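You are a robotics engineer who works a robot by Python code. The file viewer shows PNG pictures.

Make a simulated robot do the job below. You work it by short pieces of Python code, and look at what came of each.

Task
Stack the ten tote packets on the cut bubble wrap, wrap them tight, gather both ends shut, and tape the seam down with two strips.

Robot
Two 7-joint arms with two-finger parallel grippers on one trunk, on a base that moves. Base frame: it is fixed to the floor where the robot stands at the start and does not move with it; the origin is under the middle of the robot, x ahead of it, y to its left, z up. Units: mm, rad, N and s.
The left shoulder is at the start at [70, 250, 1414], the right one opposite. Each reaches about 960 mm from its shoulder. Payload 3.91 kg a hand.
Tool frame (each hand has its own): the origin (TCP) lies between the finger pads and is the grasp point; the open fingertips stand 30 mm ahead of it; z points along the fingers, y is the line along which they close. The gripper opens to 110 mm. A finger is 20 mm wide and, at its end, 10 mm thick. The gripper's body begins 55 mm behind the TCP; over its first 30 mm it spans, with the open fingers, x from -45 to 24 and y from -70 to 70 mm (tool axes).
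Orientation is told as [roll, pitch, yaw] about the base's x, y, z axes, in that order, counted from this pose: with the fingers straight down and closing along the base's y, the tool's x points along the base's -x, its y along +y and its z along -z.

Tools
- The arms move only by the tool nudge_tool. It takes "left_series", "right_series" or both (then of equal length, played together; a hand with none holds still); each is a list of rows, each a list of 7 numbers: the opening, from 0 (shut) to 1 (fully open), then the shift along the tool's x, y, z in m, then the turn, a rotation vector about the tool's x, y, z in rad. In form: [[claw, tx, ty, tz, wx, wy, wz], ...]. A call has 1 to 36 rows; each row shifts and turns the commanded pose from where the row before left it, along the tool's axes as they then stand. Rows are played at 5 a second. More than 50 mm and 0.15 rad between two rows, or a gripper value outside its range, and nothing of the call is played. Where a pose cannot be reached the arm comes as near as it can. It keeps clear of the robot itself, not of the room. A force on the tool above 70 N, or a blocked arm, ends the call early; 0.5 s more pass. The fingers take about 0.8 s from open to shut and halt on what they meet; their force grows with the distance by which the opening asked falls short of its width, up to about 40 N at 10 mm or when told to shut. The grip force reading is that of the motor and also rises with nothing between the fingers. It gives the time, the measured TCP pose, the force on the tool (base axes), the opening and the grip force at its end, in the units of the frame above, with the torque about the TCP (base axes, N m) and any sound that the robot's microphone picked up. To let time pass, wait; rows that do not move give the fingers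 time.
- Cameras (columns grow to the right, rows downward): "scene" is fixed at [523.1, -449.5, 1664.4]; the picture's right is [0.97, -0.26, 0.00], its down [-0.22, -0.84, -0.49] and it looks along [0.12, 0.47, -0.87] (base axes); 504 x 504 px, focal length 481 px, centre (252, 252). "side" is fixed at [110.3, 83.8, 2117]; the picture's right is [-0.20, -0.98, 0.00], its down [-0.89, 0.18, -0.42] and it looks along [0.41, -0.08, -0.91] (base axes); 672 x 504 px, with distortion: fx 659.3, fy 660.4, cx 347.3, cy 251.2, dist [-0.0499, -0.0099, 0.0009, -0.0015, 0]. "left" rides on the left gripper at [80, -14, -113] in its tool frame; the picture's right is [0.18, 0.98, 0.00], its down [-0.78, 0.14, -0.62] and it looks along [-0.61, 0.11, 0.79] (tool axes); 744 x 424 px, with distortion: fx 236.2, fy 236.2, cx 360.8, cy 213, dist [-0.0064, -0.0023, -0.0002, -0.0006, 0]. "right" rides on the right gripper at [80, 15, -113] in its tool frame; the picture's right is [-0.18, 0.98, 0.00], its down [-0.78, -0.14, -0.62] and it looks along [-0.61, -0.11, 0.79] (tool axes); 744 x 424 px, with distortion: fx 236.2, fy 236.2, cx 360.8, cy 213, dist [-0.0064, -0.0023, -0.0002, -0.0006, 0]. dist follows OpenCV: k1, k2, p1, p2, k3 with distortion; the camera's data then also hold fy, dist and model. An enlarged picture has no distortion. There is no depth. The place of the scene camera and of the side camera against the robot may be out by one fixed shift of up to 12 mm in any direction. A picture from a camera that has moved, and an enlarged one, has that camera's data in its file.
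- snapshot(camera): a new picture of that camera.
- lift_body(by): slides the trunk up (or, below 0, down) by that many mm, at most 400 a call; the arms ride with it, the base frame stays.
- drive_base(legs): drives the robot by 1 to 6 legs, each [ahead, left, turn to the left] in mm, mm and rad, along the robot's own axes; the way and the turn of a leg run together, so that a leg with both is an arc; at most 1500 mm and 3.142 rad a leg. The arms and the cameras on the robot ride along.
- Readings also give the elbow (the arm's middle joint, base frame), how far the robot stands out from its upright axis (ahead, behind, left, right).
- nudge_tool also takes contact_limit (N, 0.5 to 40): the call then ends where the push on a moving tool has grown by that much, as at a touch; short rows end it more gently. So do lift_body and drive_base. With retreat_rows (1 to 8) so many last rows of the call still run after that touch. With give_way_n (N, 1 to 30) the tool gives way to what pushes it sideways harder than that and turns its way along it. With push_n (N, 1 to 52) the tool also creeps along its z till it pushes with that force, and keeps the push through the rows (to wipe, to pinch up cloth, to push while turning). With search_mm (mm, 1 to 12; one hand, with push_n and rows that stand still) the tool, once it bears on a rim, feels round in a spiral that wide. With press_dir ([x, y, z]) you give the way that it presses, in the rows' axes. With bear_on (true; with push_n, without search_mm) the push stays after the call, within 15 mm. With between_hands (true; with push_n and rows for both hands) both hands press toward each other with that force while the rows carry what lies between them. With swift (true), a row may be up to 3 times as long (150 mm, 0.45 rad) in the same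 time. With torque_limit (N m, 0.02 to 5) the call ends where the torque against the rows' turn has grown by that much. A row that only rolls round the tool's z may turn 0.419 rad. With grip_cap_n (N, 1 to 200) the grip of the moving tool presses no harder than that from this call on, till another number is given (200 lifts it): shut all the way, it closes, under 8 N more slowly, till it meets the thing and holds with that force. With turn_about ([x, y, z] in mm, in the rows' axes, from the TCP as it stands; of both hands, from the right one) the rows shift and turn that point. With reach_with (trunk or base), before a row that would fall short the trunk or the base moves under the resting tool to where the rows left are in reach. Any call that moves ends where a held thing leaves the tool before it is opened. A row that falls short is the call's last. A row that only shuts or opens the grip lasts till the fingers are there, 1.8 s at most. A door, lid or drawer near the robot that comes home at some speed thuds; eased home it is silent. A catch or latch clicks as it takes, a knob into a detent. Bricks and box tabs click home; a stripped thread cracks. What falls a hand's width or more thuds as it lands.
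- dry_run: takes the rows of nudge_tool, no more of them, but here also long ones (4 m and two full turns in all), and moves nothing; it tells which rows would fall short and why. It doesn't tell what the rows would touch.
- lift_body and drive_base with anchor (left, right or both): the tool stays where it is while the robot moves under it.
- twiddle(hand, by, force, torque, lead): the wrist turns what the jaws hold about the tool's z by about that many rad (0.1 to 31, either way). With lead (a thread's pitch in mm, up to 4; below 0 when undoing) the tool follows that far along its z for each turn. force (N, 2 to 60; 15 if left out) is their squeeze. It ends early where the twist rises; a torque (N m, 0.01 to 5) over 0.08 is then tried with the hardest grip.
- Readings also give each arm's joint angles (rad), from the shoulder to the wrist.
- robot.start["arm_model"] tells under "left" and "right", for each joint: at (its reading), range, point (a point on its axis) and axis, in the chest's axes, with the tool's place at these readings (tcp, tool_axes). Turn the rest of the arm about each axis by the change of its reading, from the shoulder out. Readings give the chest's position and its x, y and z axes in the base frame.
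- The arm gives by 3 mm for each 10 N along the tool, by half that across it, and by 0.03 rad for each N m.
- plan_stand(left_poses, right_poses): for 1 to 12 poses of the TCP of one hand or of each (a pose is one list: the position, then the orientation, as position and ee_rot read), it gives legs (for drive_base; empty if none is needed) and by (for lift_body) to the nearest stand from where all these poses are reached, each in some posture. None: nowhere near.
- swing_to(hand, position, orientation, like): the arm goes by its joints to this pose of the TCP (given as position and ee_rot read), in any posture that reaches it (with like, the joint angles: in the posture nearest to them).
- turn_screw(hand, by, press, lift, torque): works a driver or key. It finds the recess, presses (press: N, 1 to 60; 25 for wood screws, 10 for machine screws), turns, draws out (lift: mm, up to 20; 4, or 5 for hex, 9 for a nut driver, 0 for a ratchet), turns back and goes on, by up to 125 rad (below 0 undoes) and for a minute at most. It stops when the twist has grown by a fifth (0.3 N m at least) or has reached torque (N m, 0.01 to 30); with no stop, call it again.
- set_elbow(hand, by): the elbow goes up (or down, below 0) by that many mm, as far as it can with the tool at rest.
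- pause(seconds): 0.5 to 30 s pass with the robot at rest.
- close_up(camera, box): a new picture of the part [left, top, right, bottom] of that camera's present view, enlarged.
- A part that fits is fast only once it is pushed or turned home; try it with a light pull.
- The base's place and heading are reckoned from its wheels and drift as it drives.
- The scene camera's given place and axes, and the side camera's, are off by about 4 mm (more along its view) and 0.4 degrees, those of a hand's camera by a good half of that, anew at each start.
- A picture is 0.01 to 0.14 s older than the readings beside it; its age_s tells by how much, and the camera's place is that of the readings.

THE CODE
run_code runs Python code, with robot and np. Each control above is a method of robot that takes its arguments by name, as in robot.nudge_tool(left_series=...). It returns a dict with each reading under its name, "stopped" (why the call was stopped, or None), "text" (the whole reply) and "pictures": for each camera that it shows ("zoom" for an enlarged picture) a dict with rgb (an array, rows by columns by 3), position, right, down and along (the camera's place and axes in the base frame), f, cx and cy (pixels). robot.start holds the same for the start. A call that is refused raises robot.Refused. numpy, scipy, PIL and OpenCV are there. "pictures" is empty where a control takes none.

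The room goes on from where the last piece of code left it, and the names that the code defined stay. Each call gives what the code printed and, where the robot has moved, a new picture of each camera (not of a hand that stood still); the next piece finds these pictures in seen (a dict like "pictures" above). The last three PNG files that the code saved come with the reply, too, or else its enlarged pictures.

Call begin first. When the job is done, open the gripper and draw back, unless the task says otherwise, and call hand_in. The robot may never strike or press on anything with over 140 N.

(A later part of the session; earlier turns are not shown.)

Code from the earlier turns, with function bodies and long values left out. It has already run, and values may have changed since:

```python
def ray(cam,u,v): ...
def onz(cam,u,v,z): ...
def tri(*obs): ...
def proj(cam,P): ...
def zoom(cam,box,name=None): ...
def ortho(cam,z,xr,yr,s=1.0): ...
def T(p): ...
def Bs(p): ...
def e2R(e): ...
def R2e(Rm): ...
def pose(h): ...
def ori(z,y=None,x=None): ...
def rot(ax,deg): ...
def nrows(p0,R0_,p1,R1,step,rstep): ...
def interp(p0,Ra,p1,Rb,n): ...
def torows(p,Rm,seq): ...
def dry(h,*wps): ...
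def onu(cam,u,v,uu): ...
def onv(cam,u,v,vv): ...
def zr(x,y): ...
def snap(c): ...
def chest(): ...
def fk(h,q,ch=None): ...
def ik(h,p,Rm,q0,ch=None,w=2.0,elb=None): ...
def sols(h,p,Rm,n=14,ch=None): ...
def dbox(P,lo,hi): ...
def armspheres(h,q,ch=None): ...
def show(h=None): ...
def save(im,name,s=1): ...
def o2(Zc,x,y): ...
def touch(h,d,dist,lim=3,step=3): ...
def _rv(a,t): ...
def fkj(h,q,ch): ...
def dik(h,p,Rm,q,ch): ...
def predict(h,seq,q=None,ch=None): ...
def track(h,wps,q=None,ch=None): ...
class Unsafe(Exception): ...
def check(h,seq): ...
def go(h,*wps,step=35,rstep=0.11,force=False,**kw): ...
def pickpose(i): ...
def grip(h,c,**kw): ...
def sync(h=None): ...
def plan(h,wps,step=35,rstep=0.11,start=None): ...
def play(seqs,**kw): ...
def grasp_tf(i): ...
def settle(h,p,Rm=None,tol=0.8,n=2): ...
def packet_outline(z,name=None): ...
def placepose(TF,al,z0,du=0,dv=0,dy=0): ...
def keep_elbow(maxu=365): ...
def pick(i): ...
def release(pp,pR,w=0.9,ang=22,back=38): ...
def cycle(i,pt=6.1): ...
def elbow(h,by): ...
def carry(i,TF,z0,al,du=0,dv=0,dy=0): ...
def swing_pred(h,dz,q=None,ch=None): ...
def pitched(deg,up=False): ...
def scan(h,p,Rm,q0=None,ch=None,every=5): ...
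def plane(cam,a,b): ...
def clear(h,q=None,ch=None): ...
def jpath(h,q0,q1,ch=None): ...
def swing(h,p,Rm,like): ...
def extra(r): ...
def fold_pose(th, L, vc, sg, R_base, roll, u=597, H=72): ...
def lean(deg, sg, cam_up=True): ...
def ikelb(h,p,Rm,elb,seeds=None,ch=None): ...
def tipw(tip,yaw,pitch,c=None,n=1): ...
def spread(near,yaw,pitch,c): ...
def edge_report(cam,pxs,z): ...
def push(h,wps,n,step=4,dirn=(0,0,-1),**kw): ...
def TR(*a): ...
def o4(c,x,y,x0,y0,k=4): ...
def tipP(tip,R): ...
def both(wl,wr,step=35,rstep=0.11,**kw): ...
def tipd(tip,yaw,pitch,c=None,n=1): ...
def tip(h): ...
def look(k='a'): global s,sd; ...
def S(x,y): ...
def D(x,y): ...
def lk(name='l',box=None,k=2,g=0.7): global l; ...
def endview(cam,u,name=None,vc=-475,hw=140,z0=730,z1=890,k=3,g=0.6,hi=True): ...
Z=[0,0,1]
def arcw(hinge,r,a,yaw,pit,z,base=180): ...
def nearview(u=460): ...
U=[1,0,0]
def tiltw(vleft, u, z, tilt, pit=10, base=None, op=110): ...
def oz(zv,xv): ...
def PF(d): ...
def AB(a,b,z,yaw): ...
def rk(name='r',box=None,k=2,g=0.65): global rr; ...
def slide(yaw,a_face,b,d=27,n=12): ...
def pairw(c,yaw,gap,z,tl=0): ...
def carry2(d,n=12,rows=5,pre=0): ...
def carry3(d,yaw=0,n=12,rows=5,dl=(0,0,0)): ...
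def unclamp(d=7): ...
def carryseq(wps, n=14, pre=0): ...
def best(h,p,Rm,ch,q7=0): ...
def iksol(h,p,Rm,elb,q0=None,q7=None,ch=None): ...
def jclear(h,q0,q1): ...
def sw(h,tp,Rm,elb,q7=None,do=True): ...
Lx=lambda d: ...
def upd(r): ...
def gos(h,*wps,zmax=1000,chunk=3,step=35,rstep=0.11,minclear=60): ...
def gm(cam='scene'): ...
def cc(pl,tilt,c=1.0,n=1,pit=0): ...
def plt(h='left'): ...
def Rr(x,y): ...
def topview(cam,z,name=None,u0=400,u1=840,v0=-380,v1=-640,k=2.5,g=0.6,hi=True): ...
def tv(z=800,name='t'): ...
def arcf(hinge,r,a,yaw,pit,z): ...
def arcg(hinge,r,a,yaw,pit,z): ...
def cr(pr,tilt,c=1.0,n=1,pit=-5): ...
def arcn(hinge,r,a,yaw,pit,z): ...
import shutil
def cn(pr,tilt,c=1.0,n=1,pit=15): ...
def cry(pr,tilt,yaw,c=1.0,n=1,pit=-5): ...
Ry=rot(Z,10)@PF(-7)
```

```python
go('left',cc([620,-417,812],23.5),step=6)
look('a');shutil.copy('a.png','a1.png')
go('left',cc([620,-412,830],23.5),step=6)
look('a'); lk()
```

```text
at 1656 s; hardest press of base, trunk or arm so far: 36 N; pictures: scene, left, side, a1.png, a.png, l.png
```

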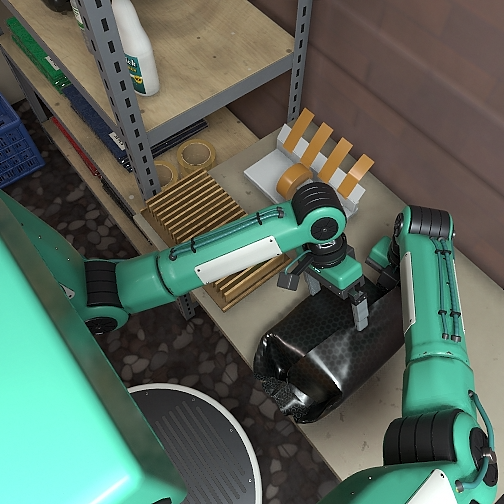

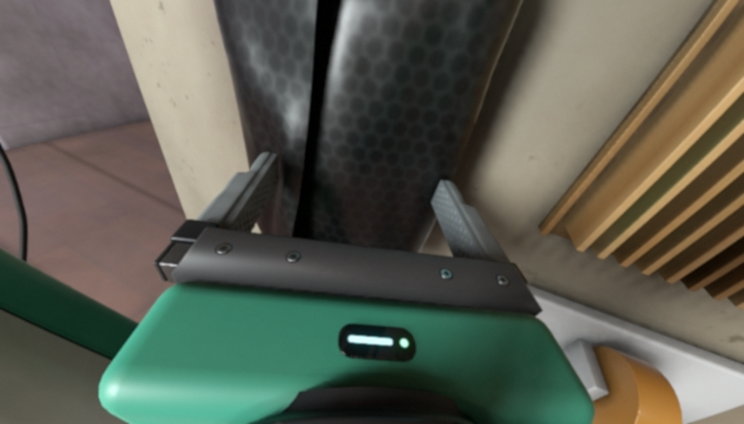

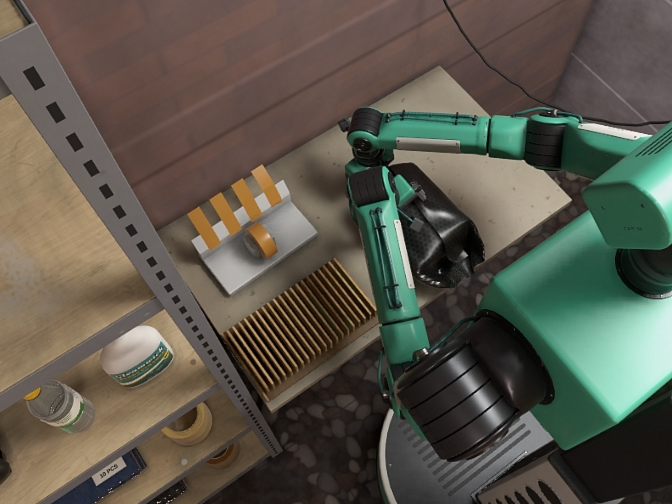

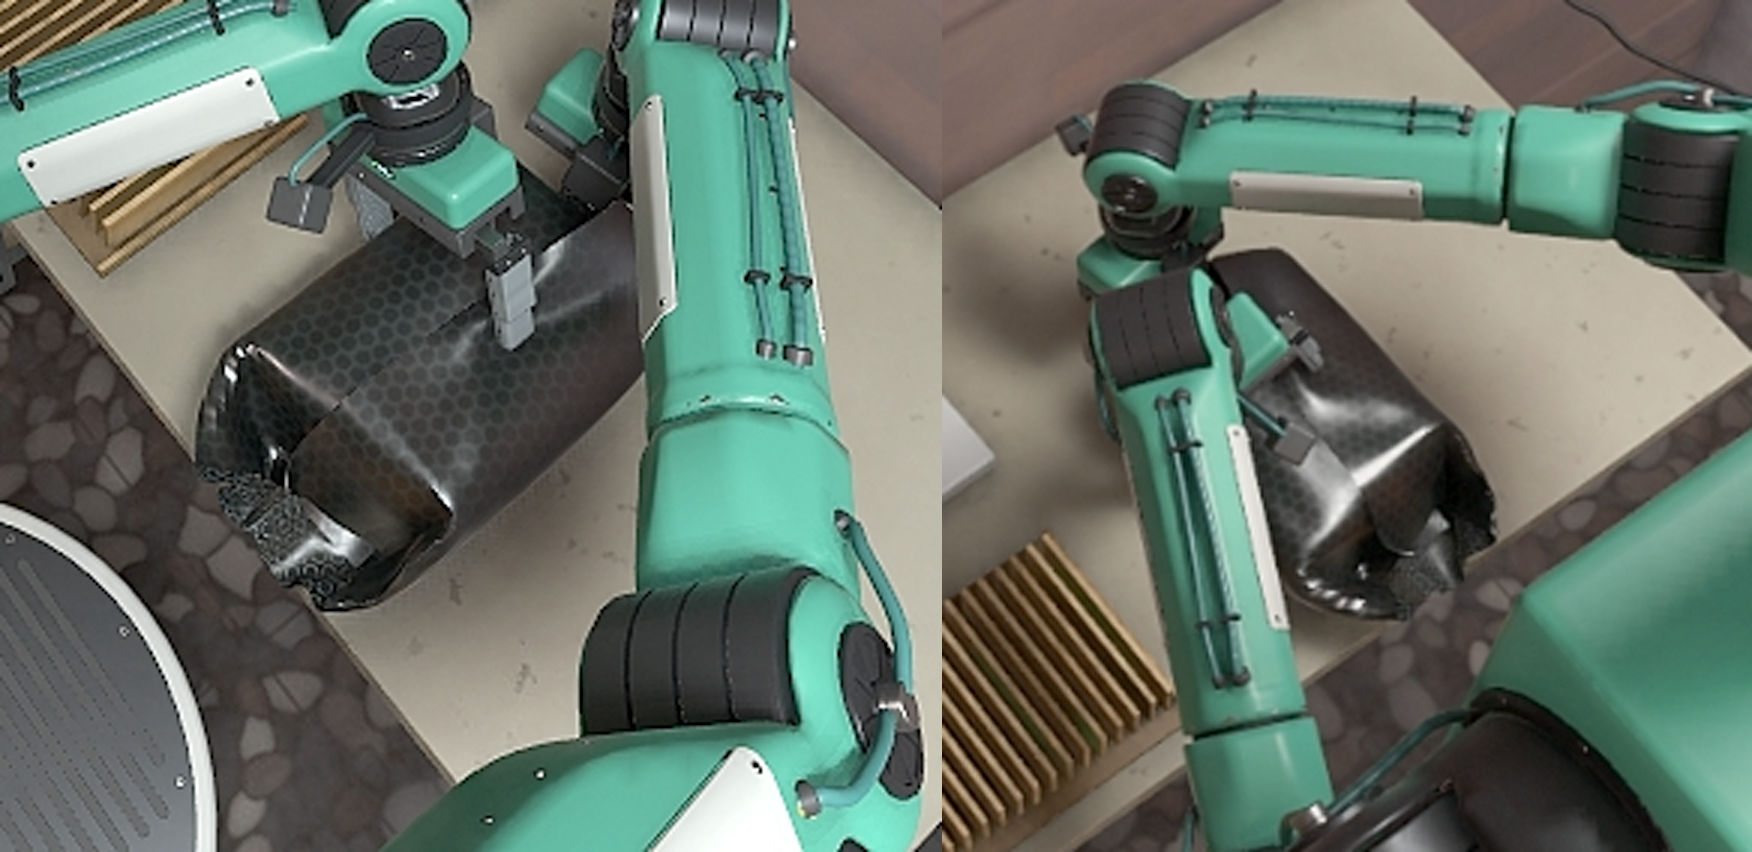

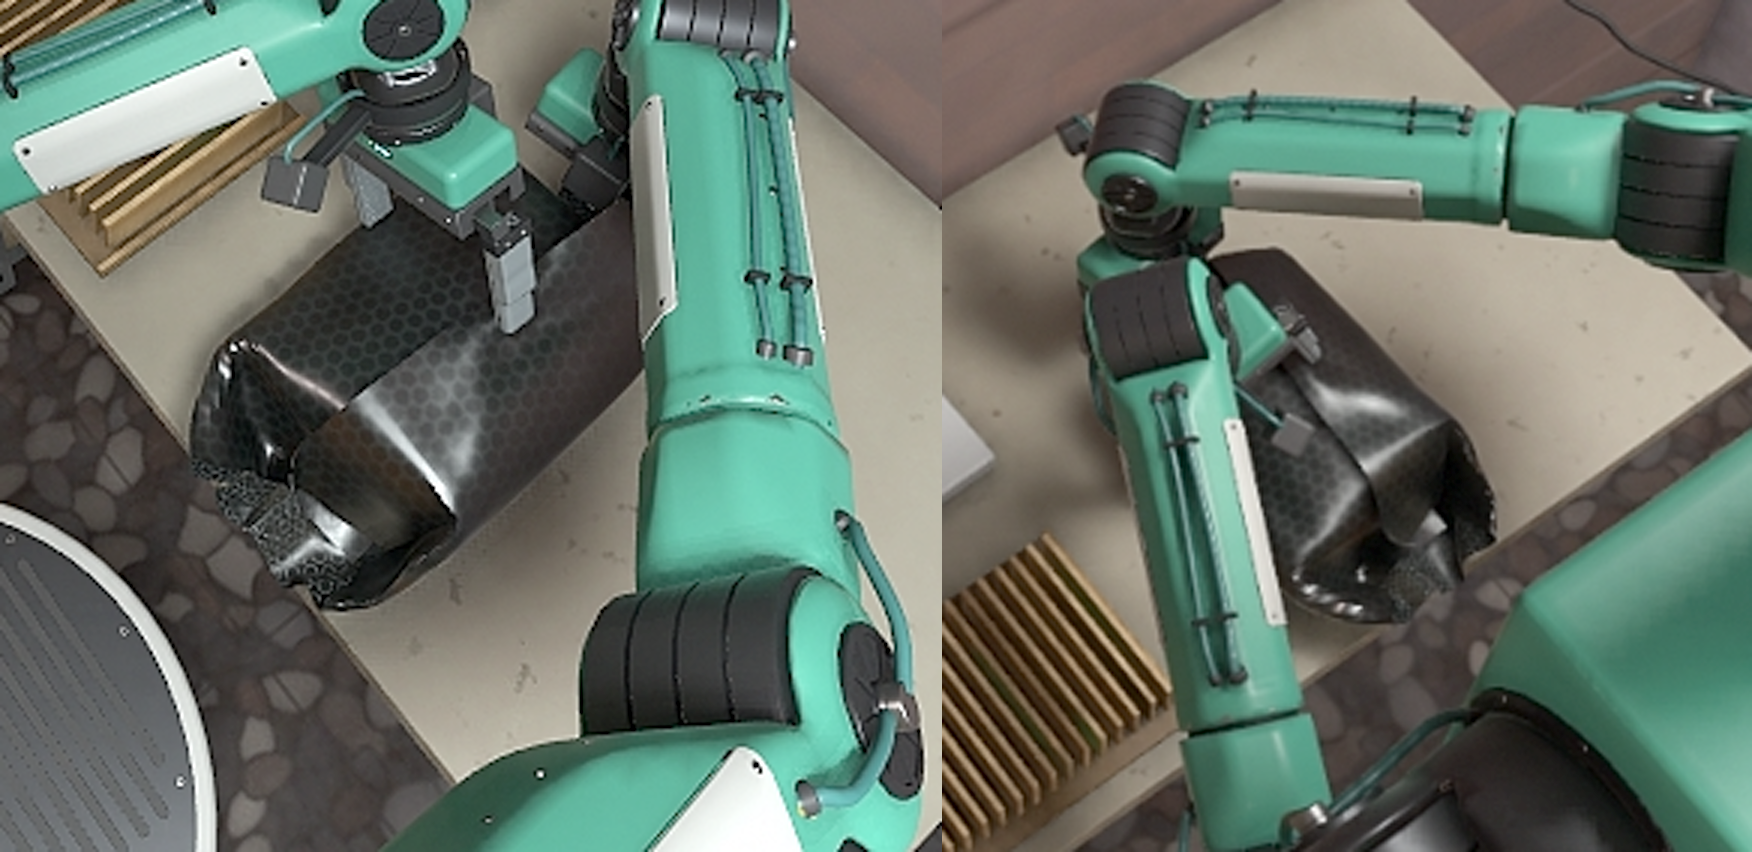

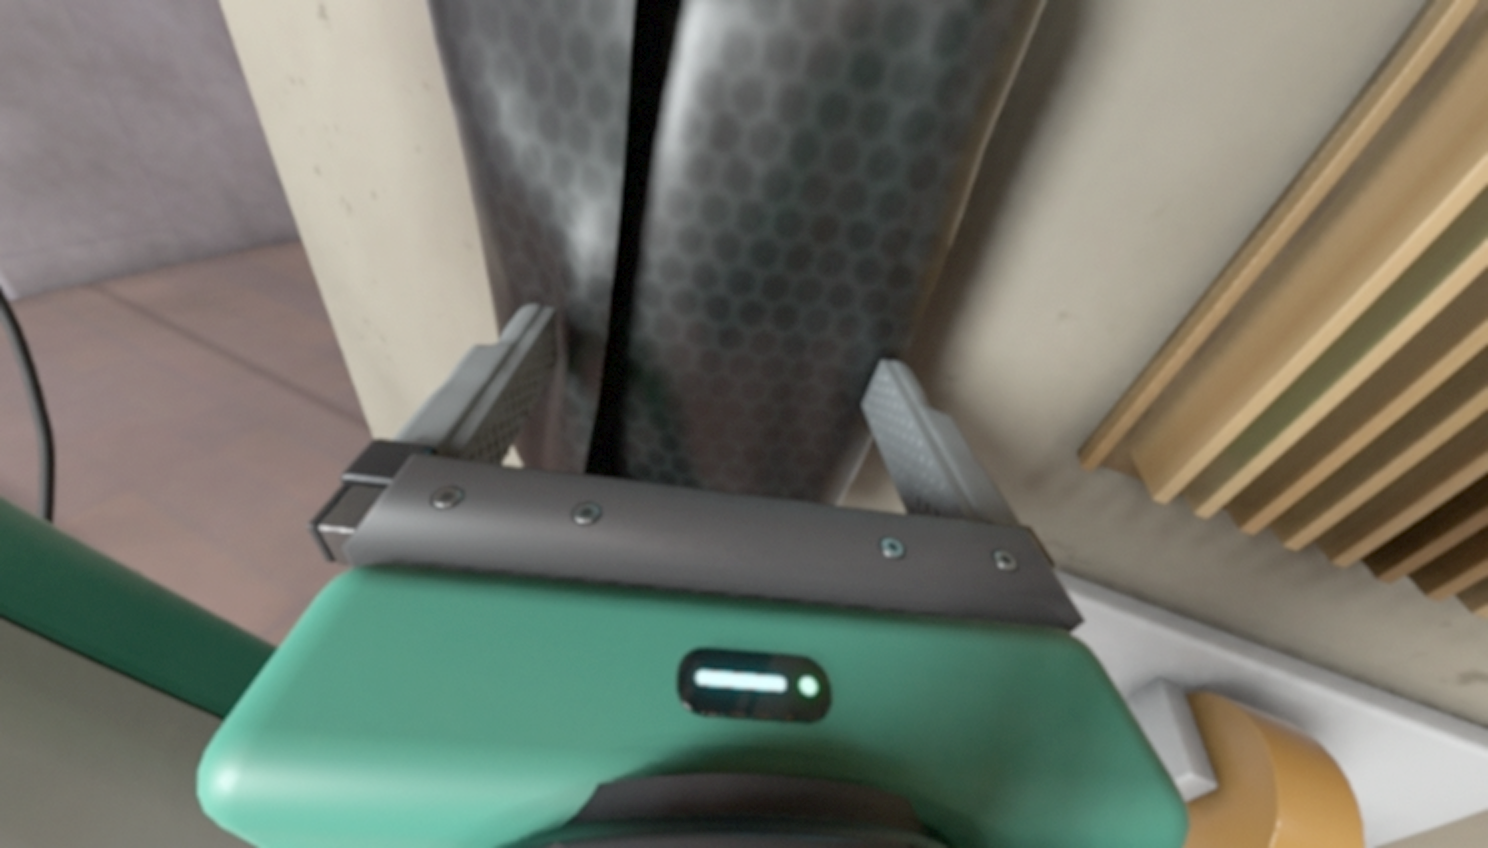

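```python
go('left',cc([620,-417,812],23.5),cc([620,-419.5,800],23.5),step=5)
show('left');show('right')
look('a'); lk()
```

```text
left p [ 621.  -459.   849.3] z [0.0, -0.4, -0.92] y [-0.0, 0.92, -0.4] w 109.6 g 0.0 F [-0.7  0.3  0.3] elb [ 283.3 -235.4  951.7] q [0.18, -0.13, -0.4, 1.61, 0.33, -1.64, 0.47] {'table': 110}
right p [ 745.1 -478.6  797.5] z [-0.12, -0.03, -0.99] y [0.17, -0.99, 0.01] w 8.9 g 31.7 F [ 0.2 -0.6  0. ] elb [ 489.1 -708.1 1071.3] q [0.83, 0.12, -1.14, 0.97, 0.86, -1.48, -2.57] {'table': 87, 'wall': 76}
at 1658 s; hardest press of base, trunk or arm so far: 36 N; pictures: scene, left, side, a.png, l.png
```

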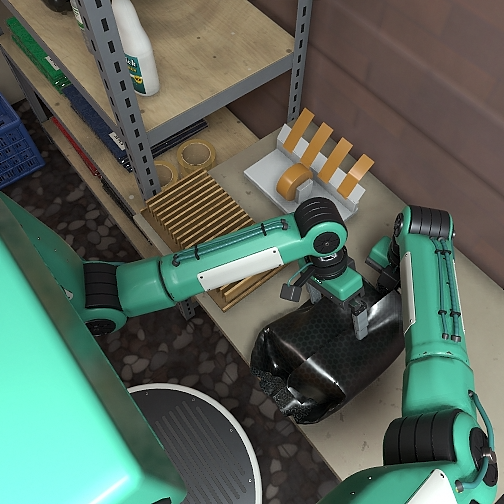

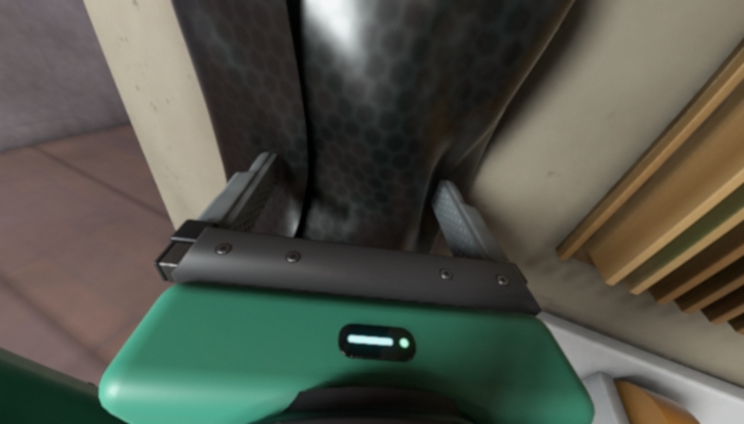

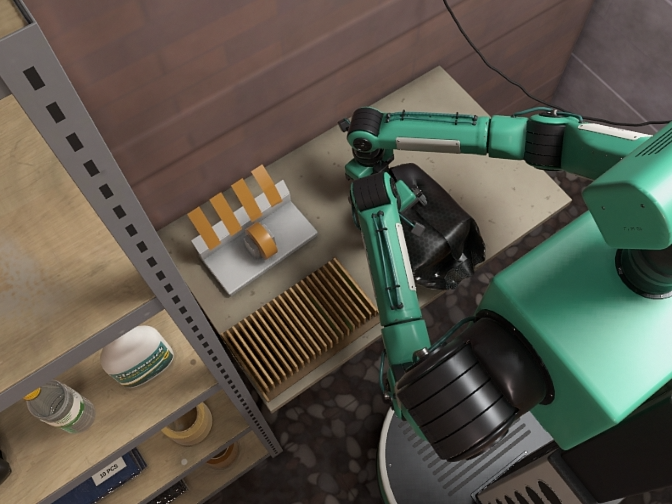

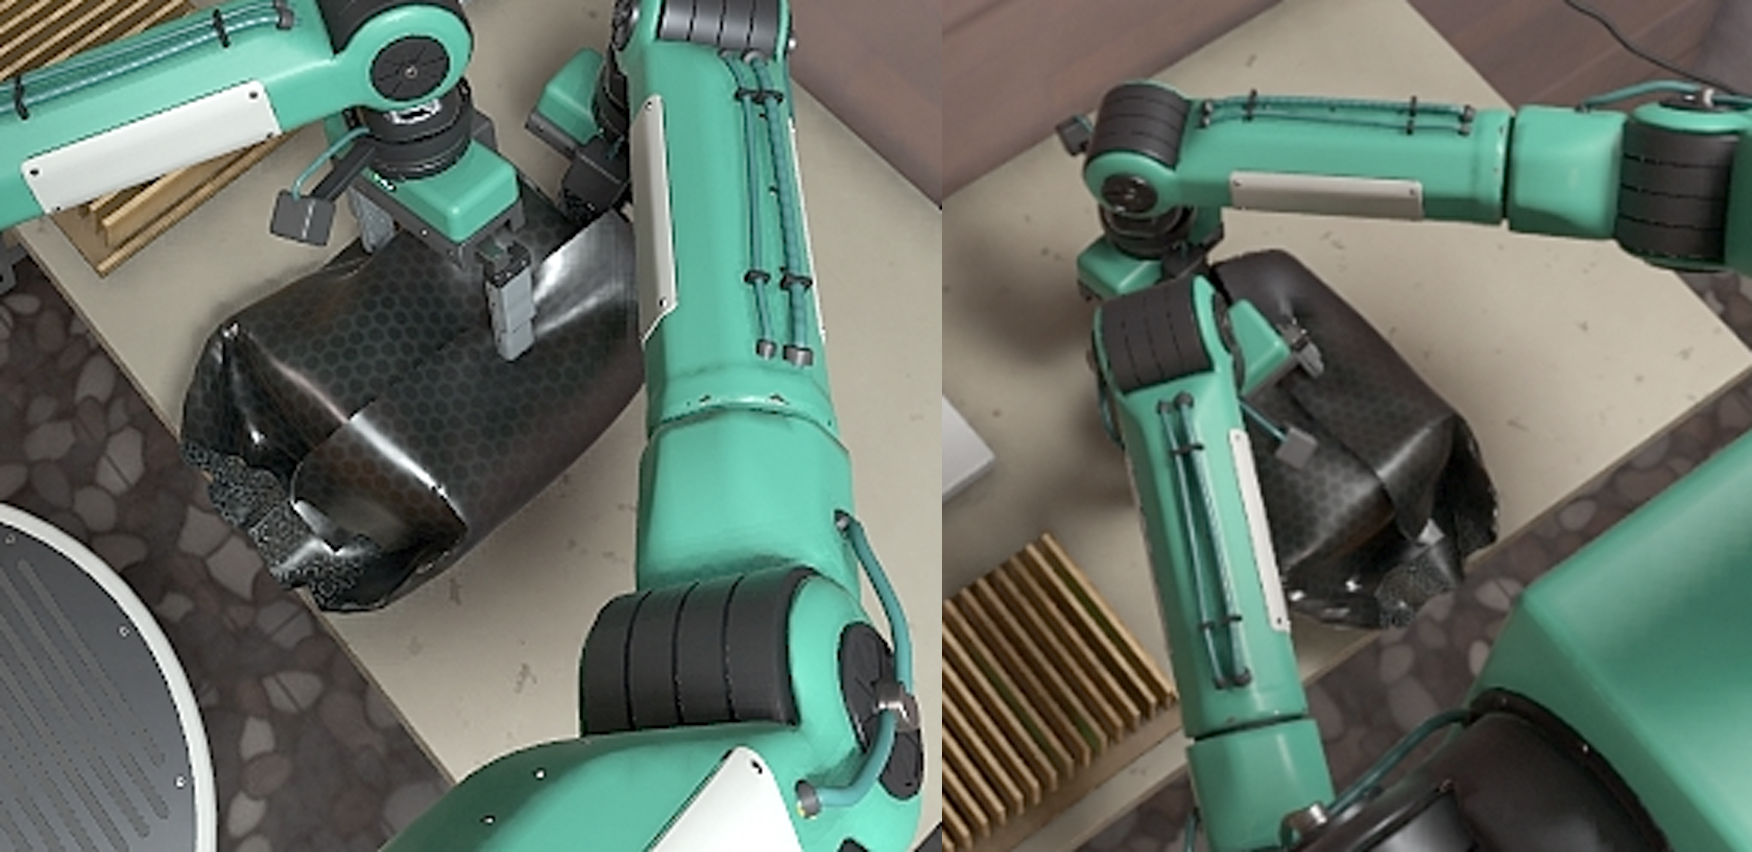

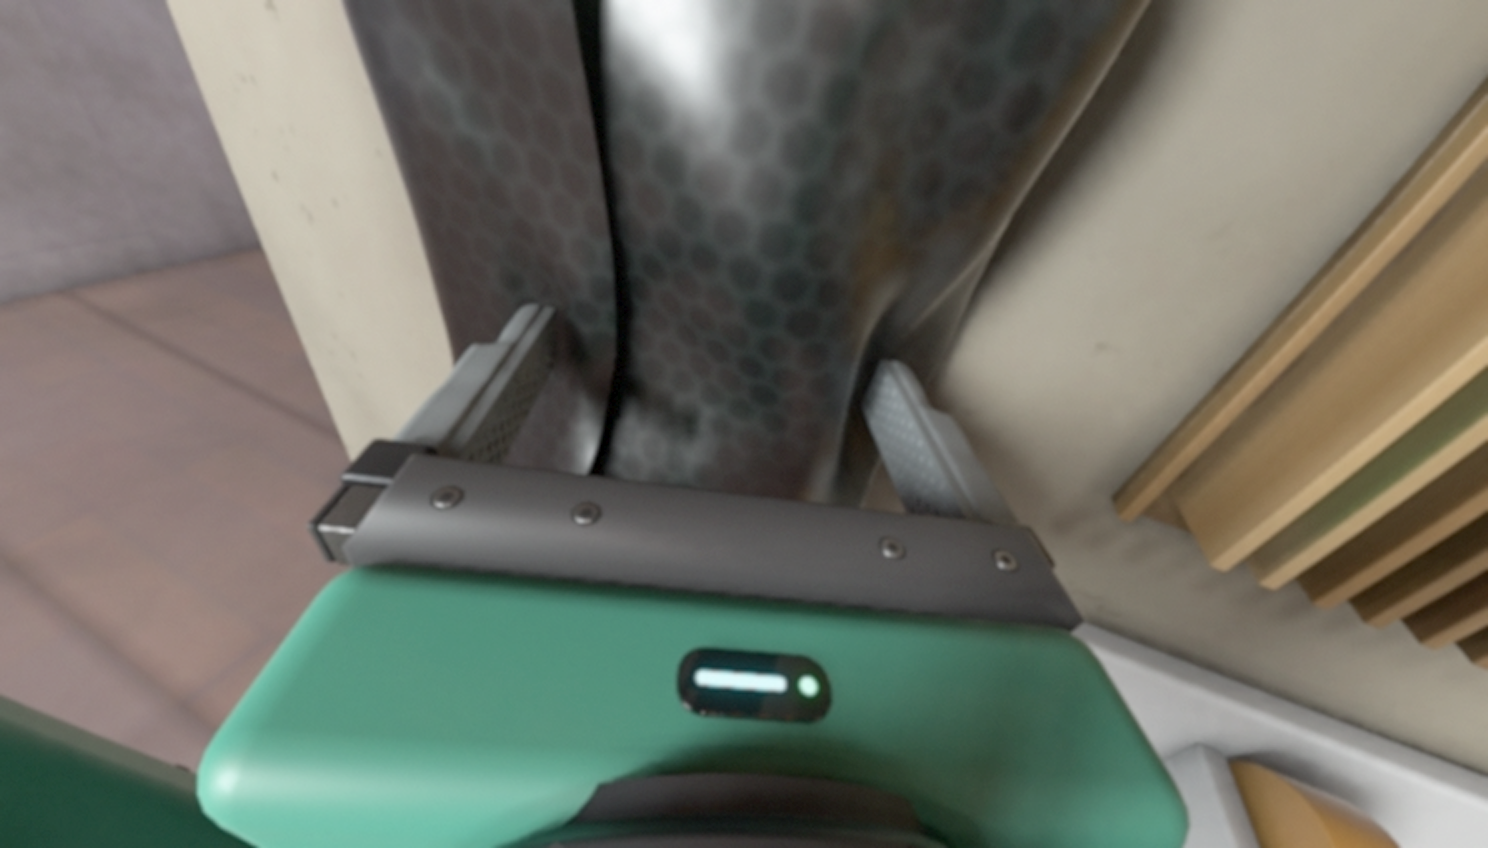

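```python
go('right',(tipP([746,-479,769],Ry),Ry,0.22,4),(tipP([750,-479,769],Ry),Ry,0.45,3))
go('right',(tipP([785,-483,780],PF(-4)),PF(-4),0.6,3),step=12)
go('right',(tipP([790,-490,865],PF(-4)),PF(-4),0.8,1),step=20)
show('right');show('left')
look('a'); rk(); tv(830)
```

```text
right p [ 793.  -489.6  898.6] z [-0.06, 0.0, -1.0] y [0.0, -1.0, -0.0] w 88.1 g 0.2 F [ 0.1  0.7 -0.9] elb [ 518.5 -727.3 1110.2] q [0.93, 0.16, -1.05, 1.07, 0.88, -1.61, -2.41] {'wall': 36}
left p [ 620.9 -459.3  849.3] z [0.0, -0.4, -0.92] y [-0.0, 0.92, -0.4] w 109.6 g 0.2 F [-0.7  0.6 -0.3] elb [ 283.3 -235.4  951.7] q [0.18, -0.13, -0.4, 1.61, 0.33, -1.64, 0.47] {'table': 110}
at 1662 s; hardest press of base, trunk or arm so far: 36 N; pictures: scene, right, side, a.png, r.png, t.png
```

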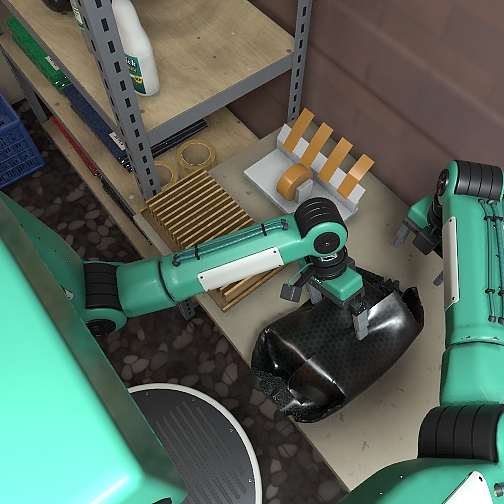

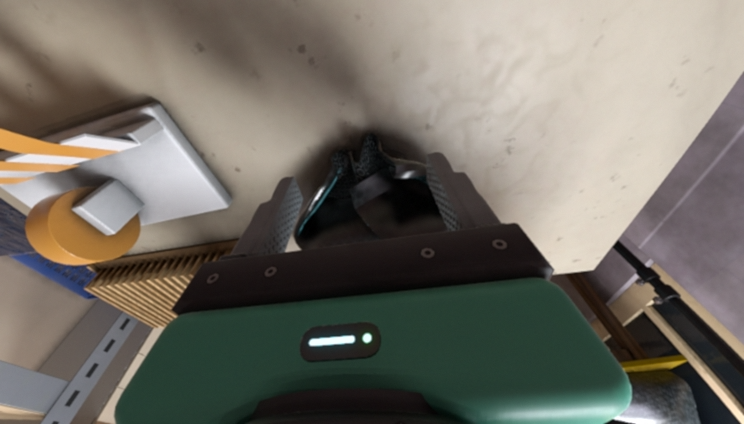

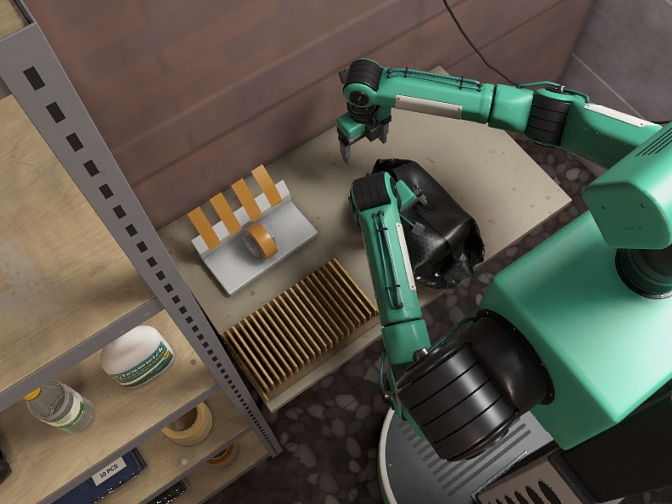

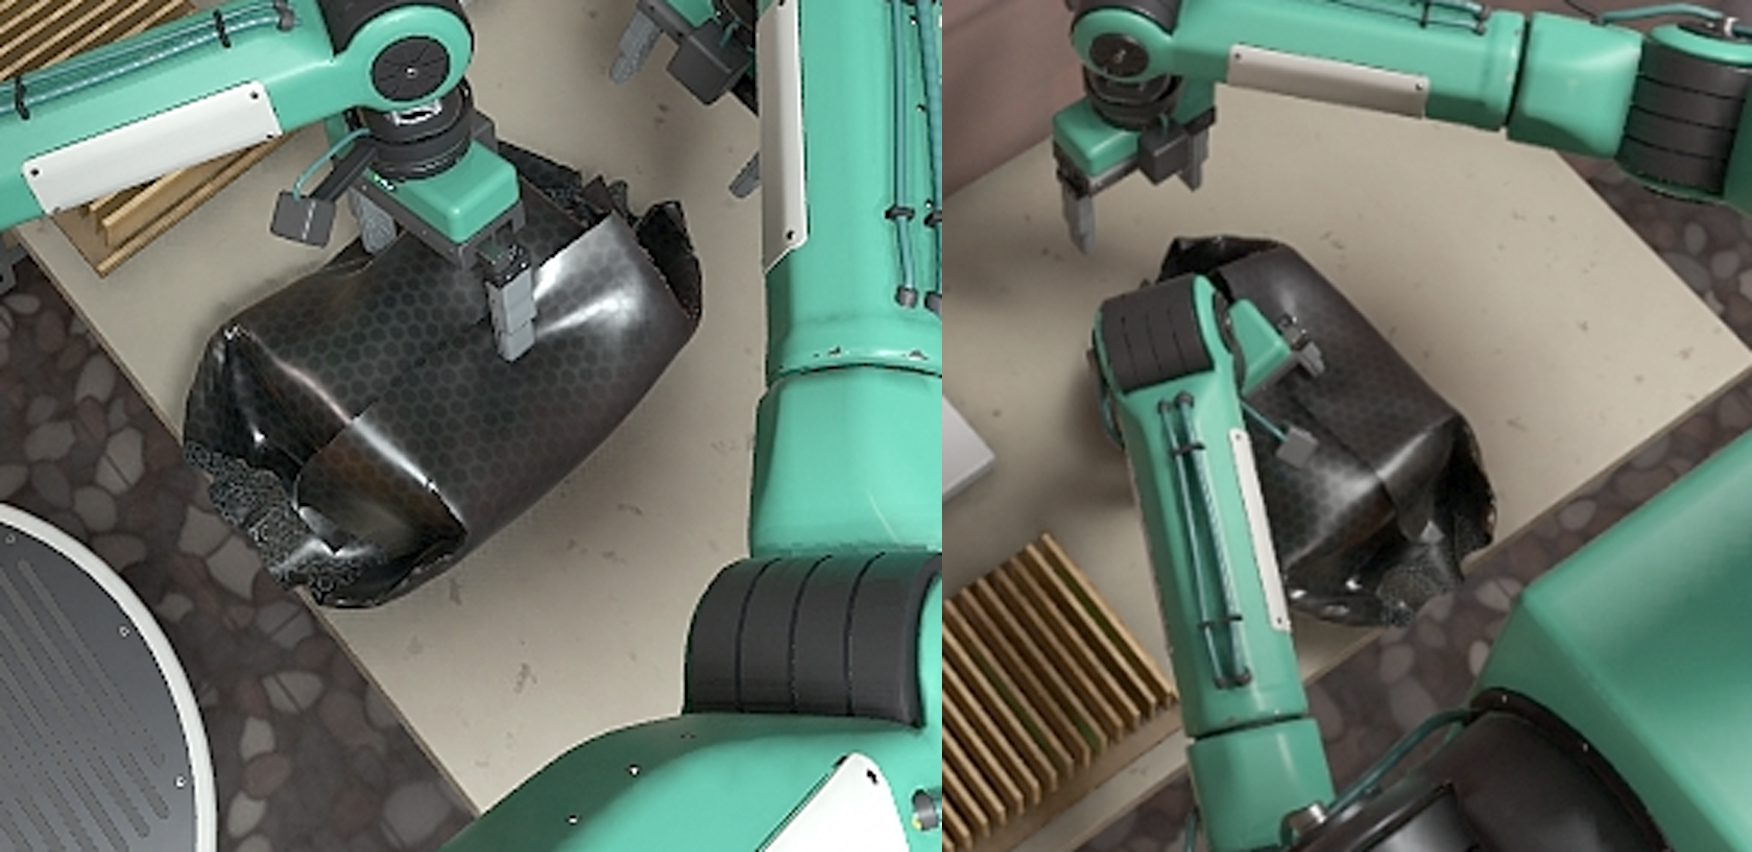

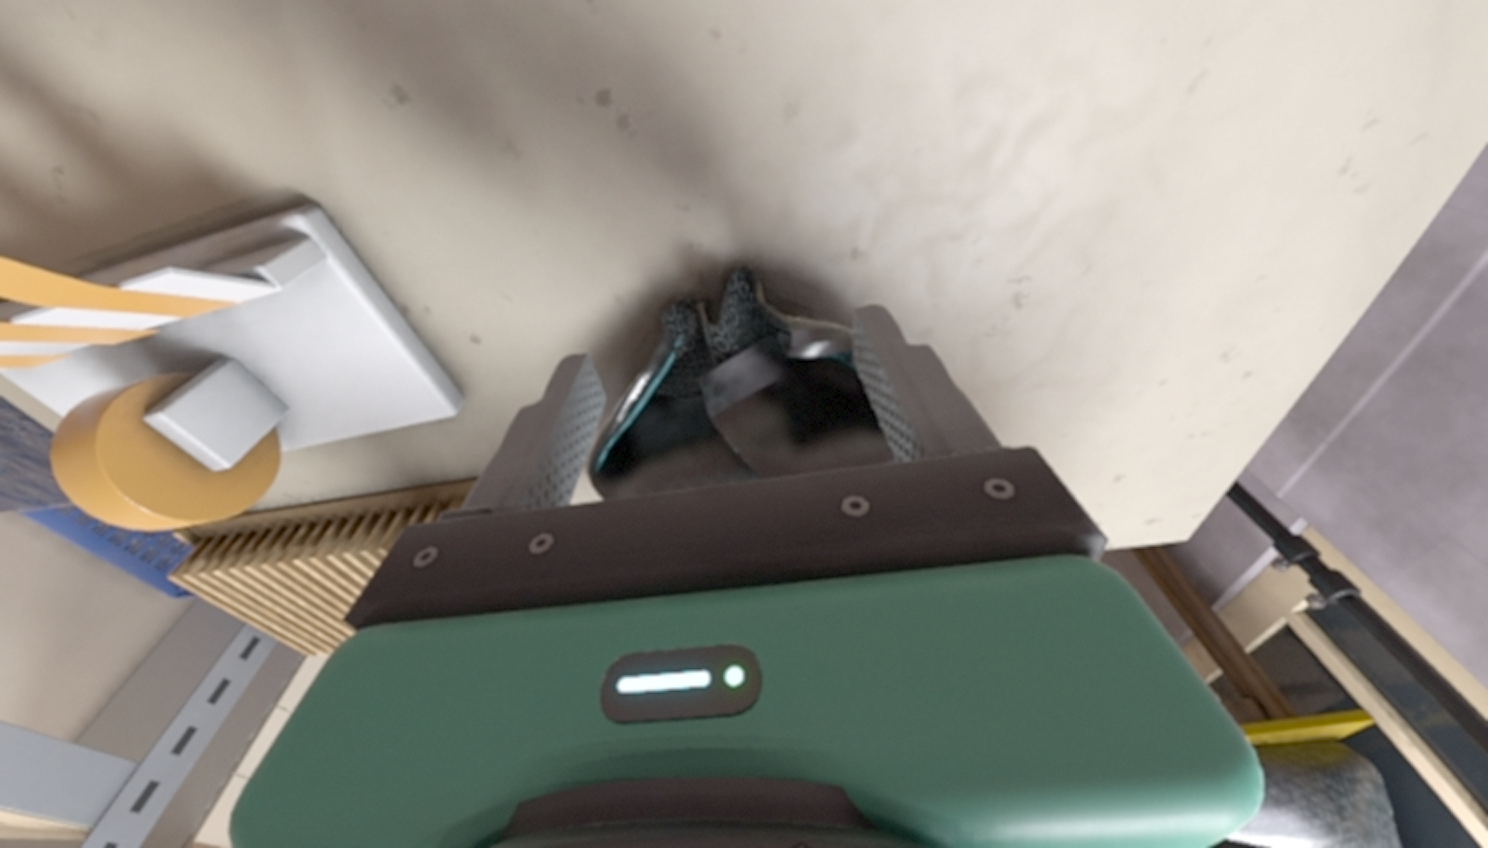

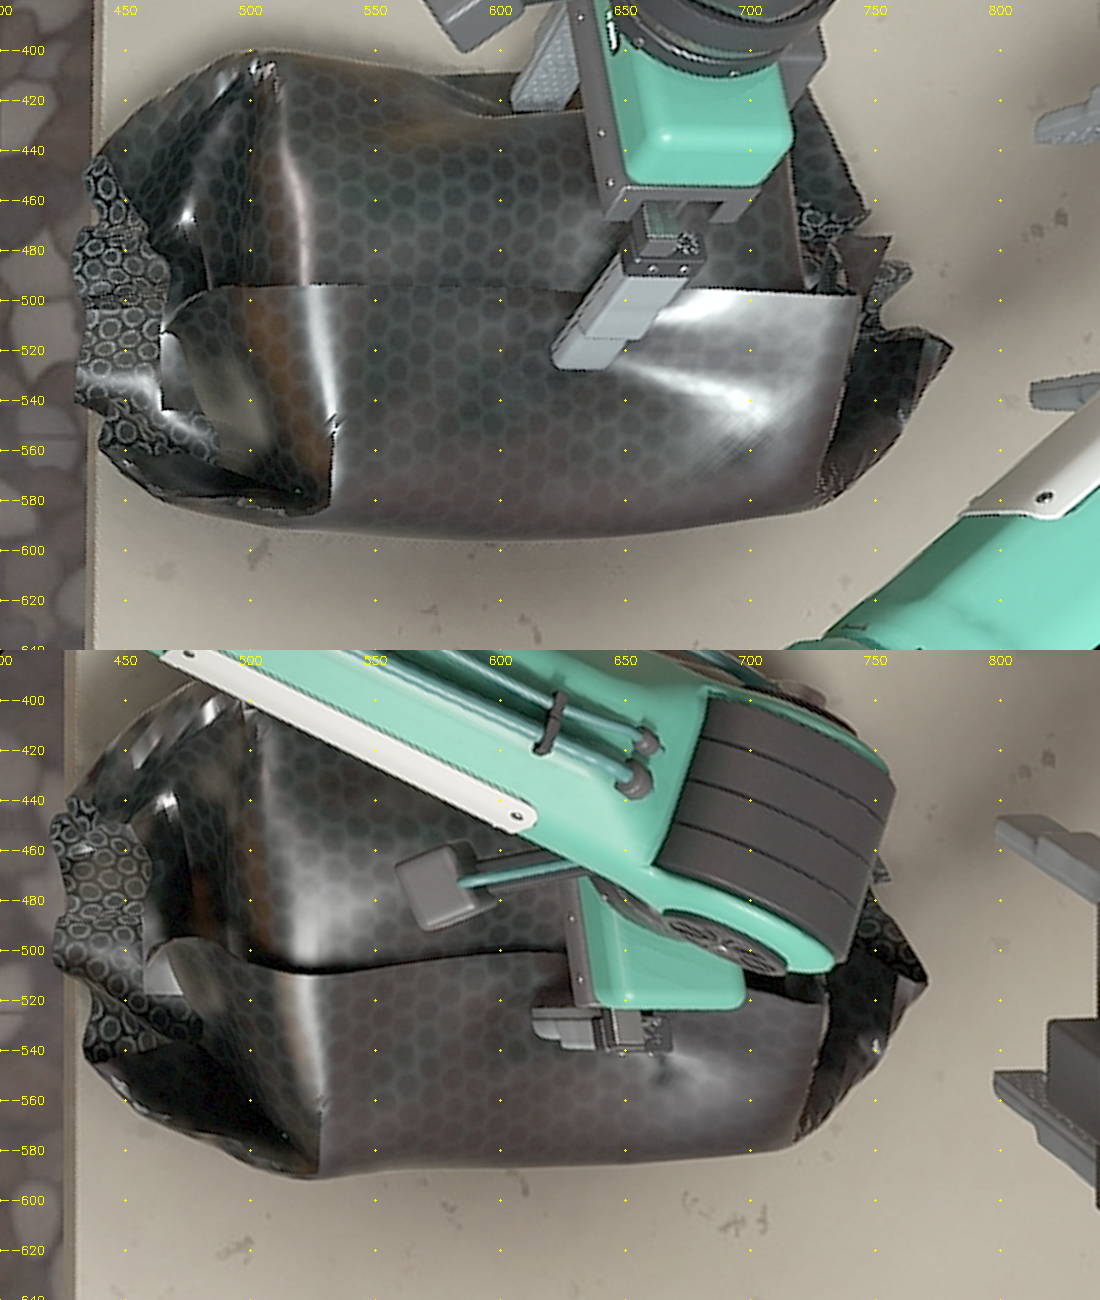

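```python
def tt(c3,c,R,n=1): return (tipP(c3,R),R,c,n)
RF=rot(U,-2.3)@PF(-20)
go('right',tt([740,-492,885],0.9,PF(-12)),tt([692,-491,878],0.9,RF))
show('right')
r=go('right',tt([690,-491,838],0.9,RF),step=4,contact_limit=1.5)
print(r['stopped'],tip('right'));show('right');show('left')
look('a'); rk()
```

```text
right p [ 702.  -489.7  908.1] z [-0.35, -0.04, -0.94] y [0.01, -1.0, 0.04] w 99.0 g 0.0 F [-0.5  0.2 -0.7] elb [ 504.8 -743.2 1089.4] q [0.88, 0.21, -1.07, 1.23, 1.06, -1.87, -2.27] {'wall': 98}
MSG ["stopped in row 11 (right hand): the force on the tool changed by as much as was asked; the commanded pose now lies on the row's line, as far along as the tool got"]
stopped in row 11 (right hand): the force on the tool changed by as much as was asked; the commanded pose now lies on the row's line, as far along as the tool got [ 690.5 -490.2  841.6]
right p [ 700.9 -489.   869.7] z [-0.35, -0.04, -0.94] y [0.0, -1.0, 0.04] w 99.0 g 0.1 F [ 0.7 -0.3  1. ] elb [ 500.8 -741.7 1086.8] q [0.87, 0.21, -1.14, 1.16, 1.08, -1.77, -2.3] {'wall': 100}
left p [ 621.1 -459.1  849.2] z [0.0, -0.4, -0.92] y [-0.0, 0.92, -0.4] w 109.6 g 0.3 F [-0.2 -0.4  0.6] elb [ 287.8 -235.4  950.2] q [0.18, -0.13, -0.4, 1.61, 0.33, -1.65, 0.48] {'table': 110}
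at 1666 s; hardest press of base, trunk or arm so far: 36 N; pictures: scene, right, side, a.png, r.png
```

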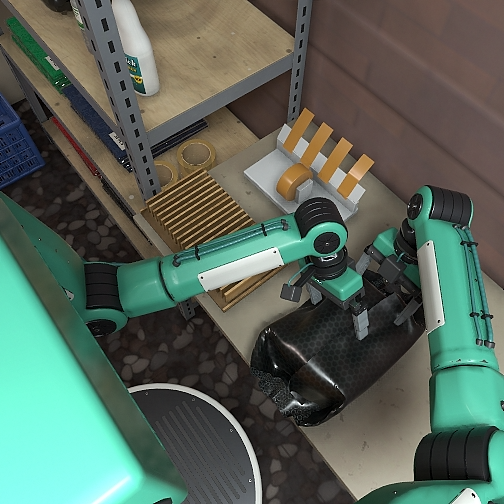

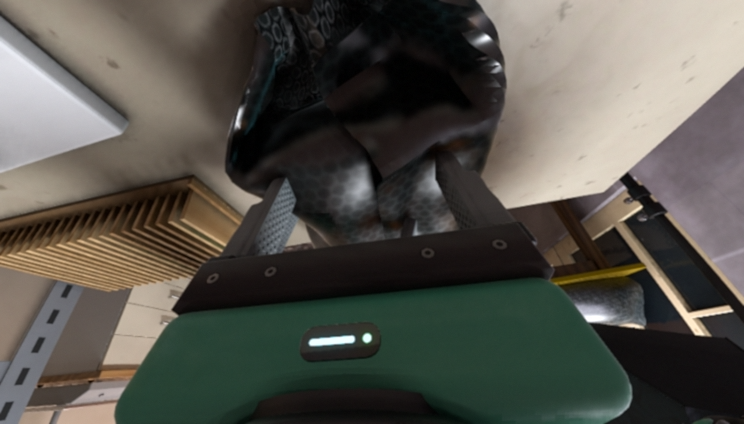

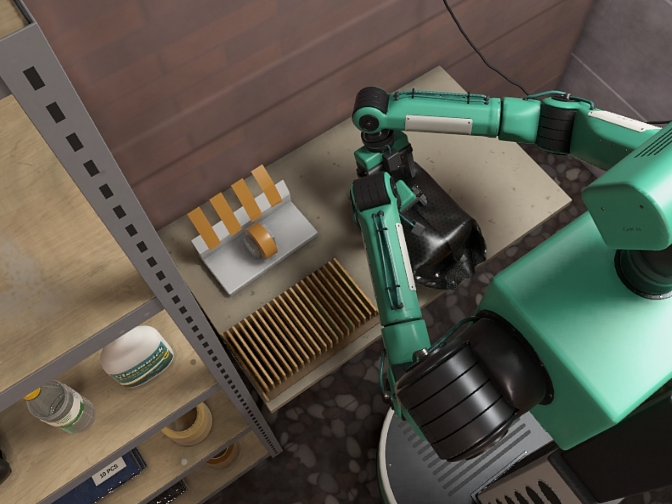

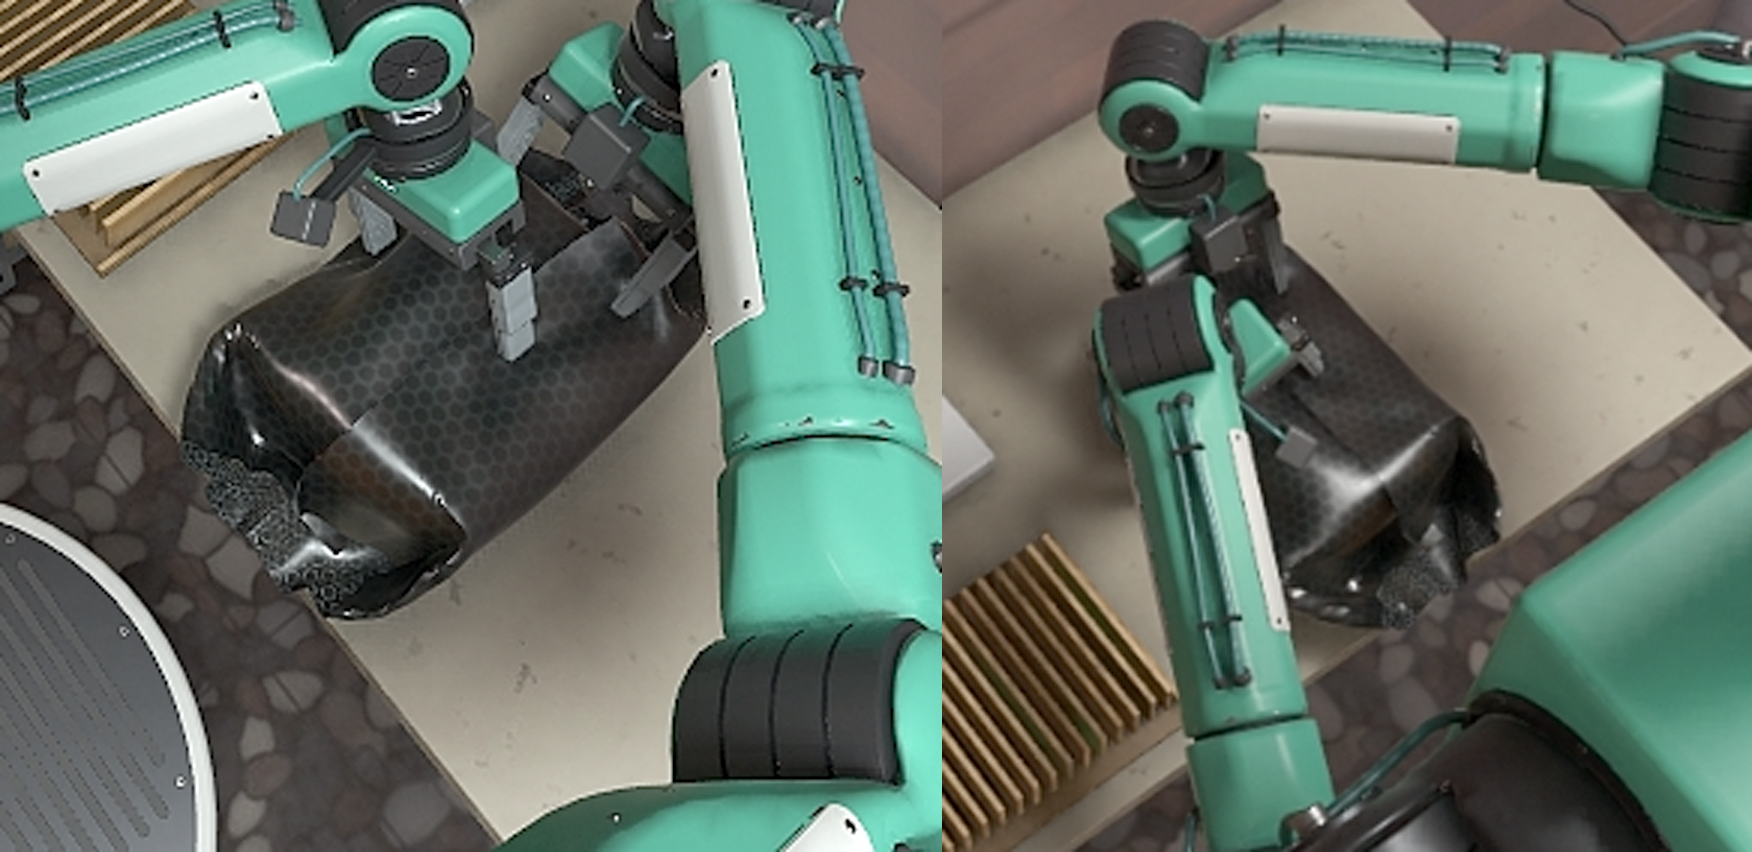

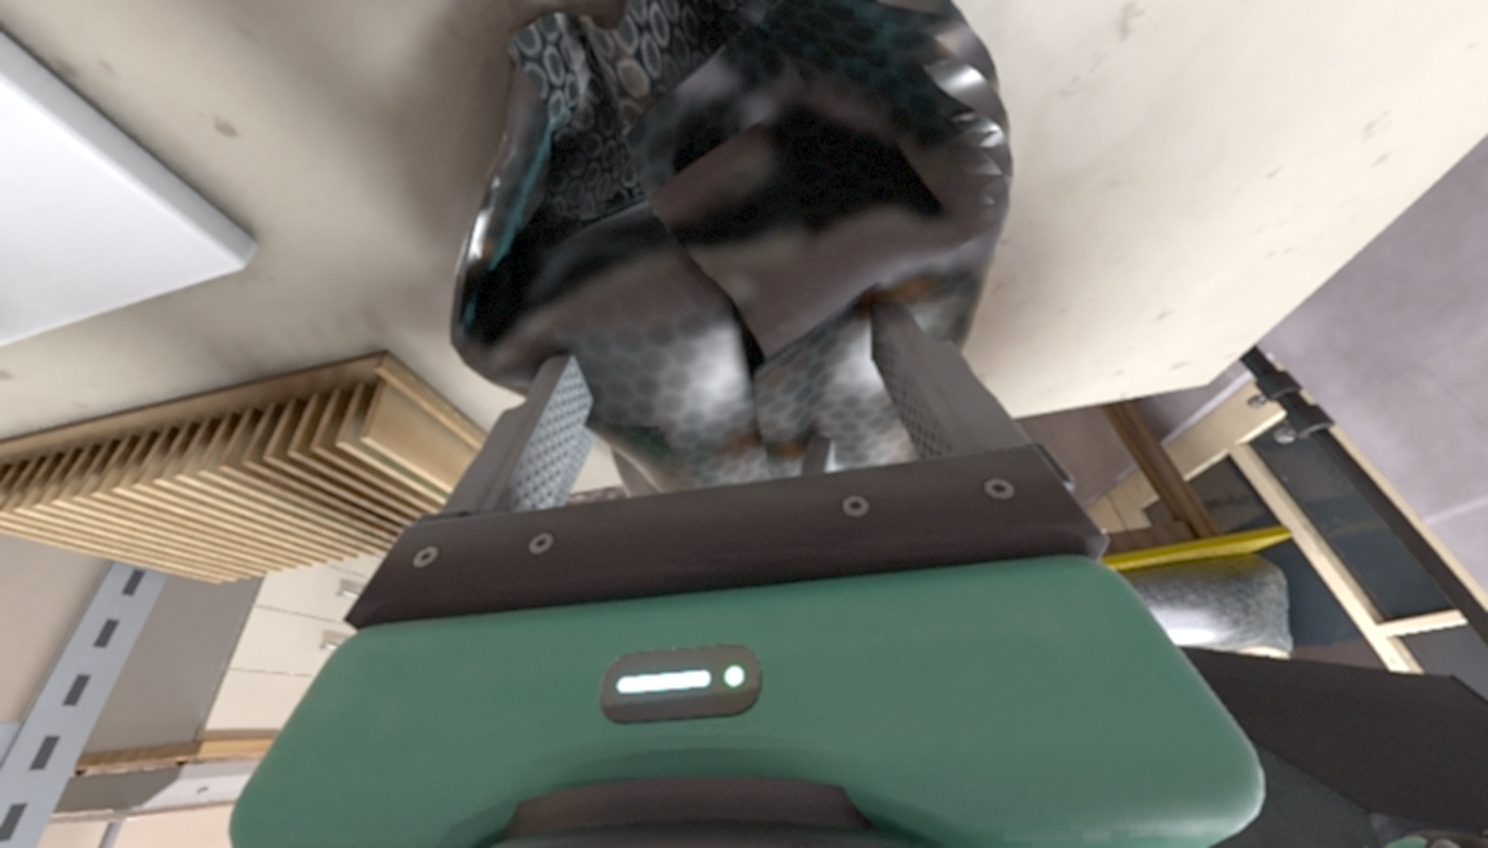

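```python
go('right',tt([690,-491,845],0.9,RF),step=4)
go('left',cn([621,-522,848],-23.5,1.0,1,0))
go('left',cn([621,-522,848],-17,0.96,3,0),cn([621,-522,848],-11,0.92,3,0),rstep=0.04)
show('left');look('a');shutil.copy('a.png','a1.png')
go('left',cn([621,-522,848],-6,0.88,3,0),rstep=0.04)
show('left');look('a');lk()
```

```text
left p [ 622.1 -466.2  867.8] z [0.0, -0.19, -0.98] y [-0.0, 0.98, -0.19] w 101.5 g 0.2 F [ 0.5 -0.  -1. ] elb [ 310.  -250.5  960. ] q [0.25, -0.15, -0.51, 1.6, 0.16, -1.78, 0.58] {}
left p [ 621.1 -470.5  871.9] z [0.0, -0.11, -0.99] y [-0.0, 0.99, -0.11] w 95.8 g 0.1 F [-0.2 -0.2  0.5] elb [ 324.7 -244.4  963.8] q [0.29, -0.14, -0.58, 1.58, 0.13, -1.83, 0.64] {}
at 1670 s; hardest press of base, trunk or arm so far: 36 N; pictures: scene, right, left, side, a1.png, a.png, l.png
```

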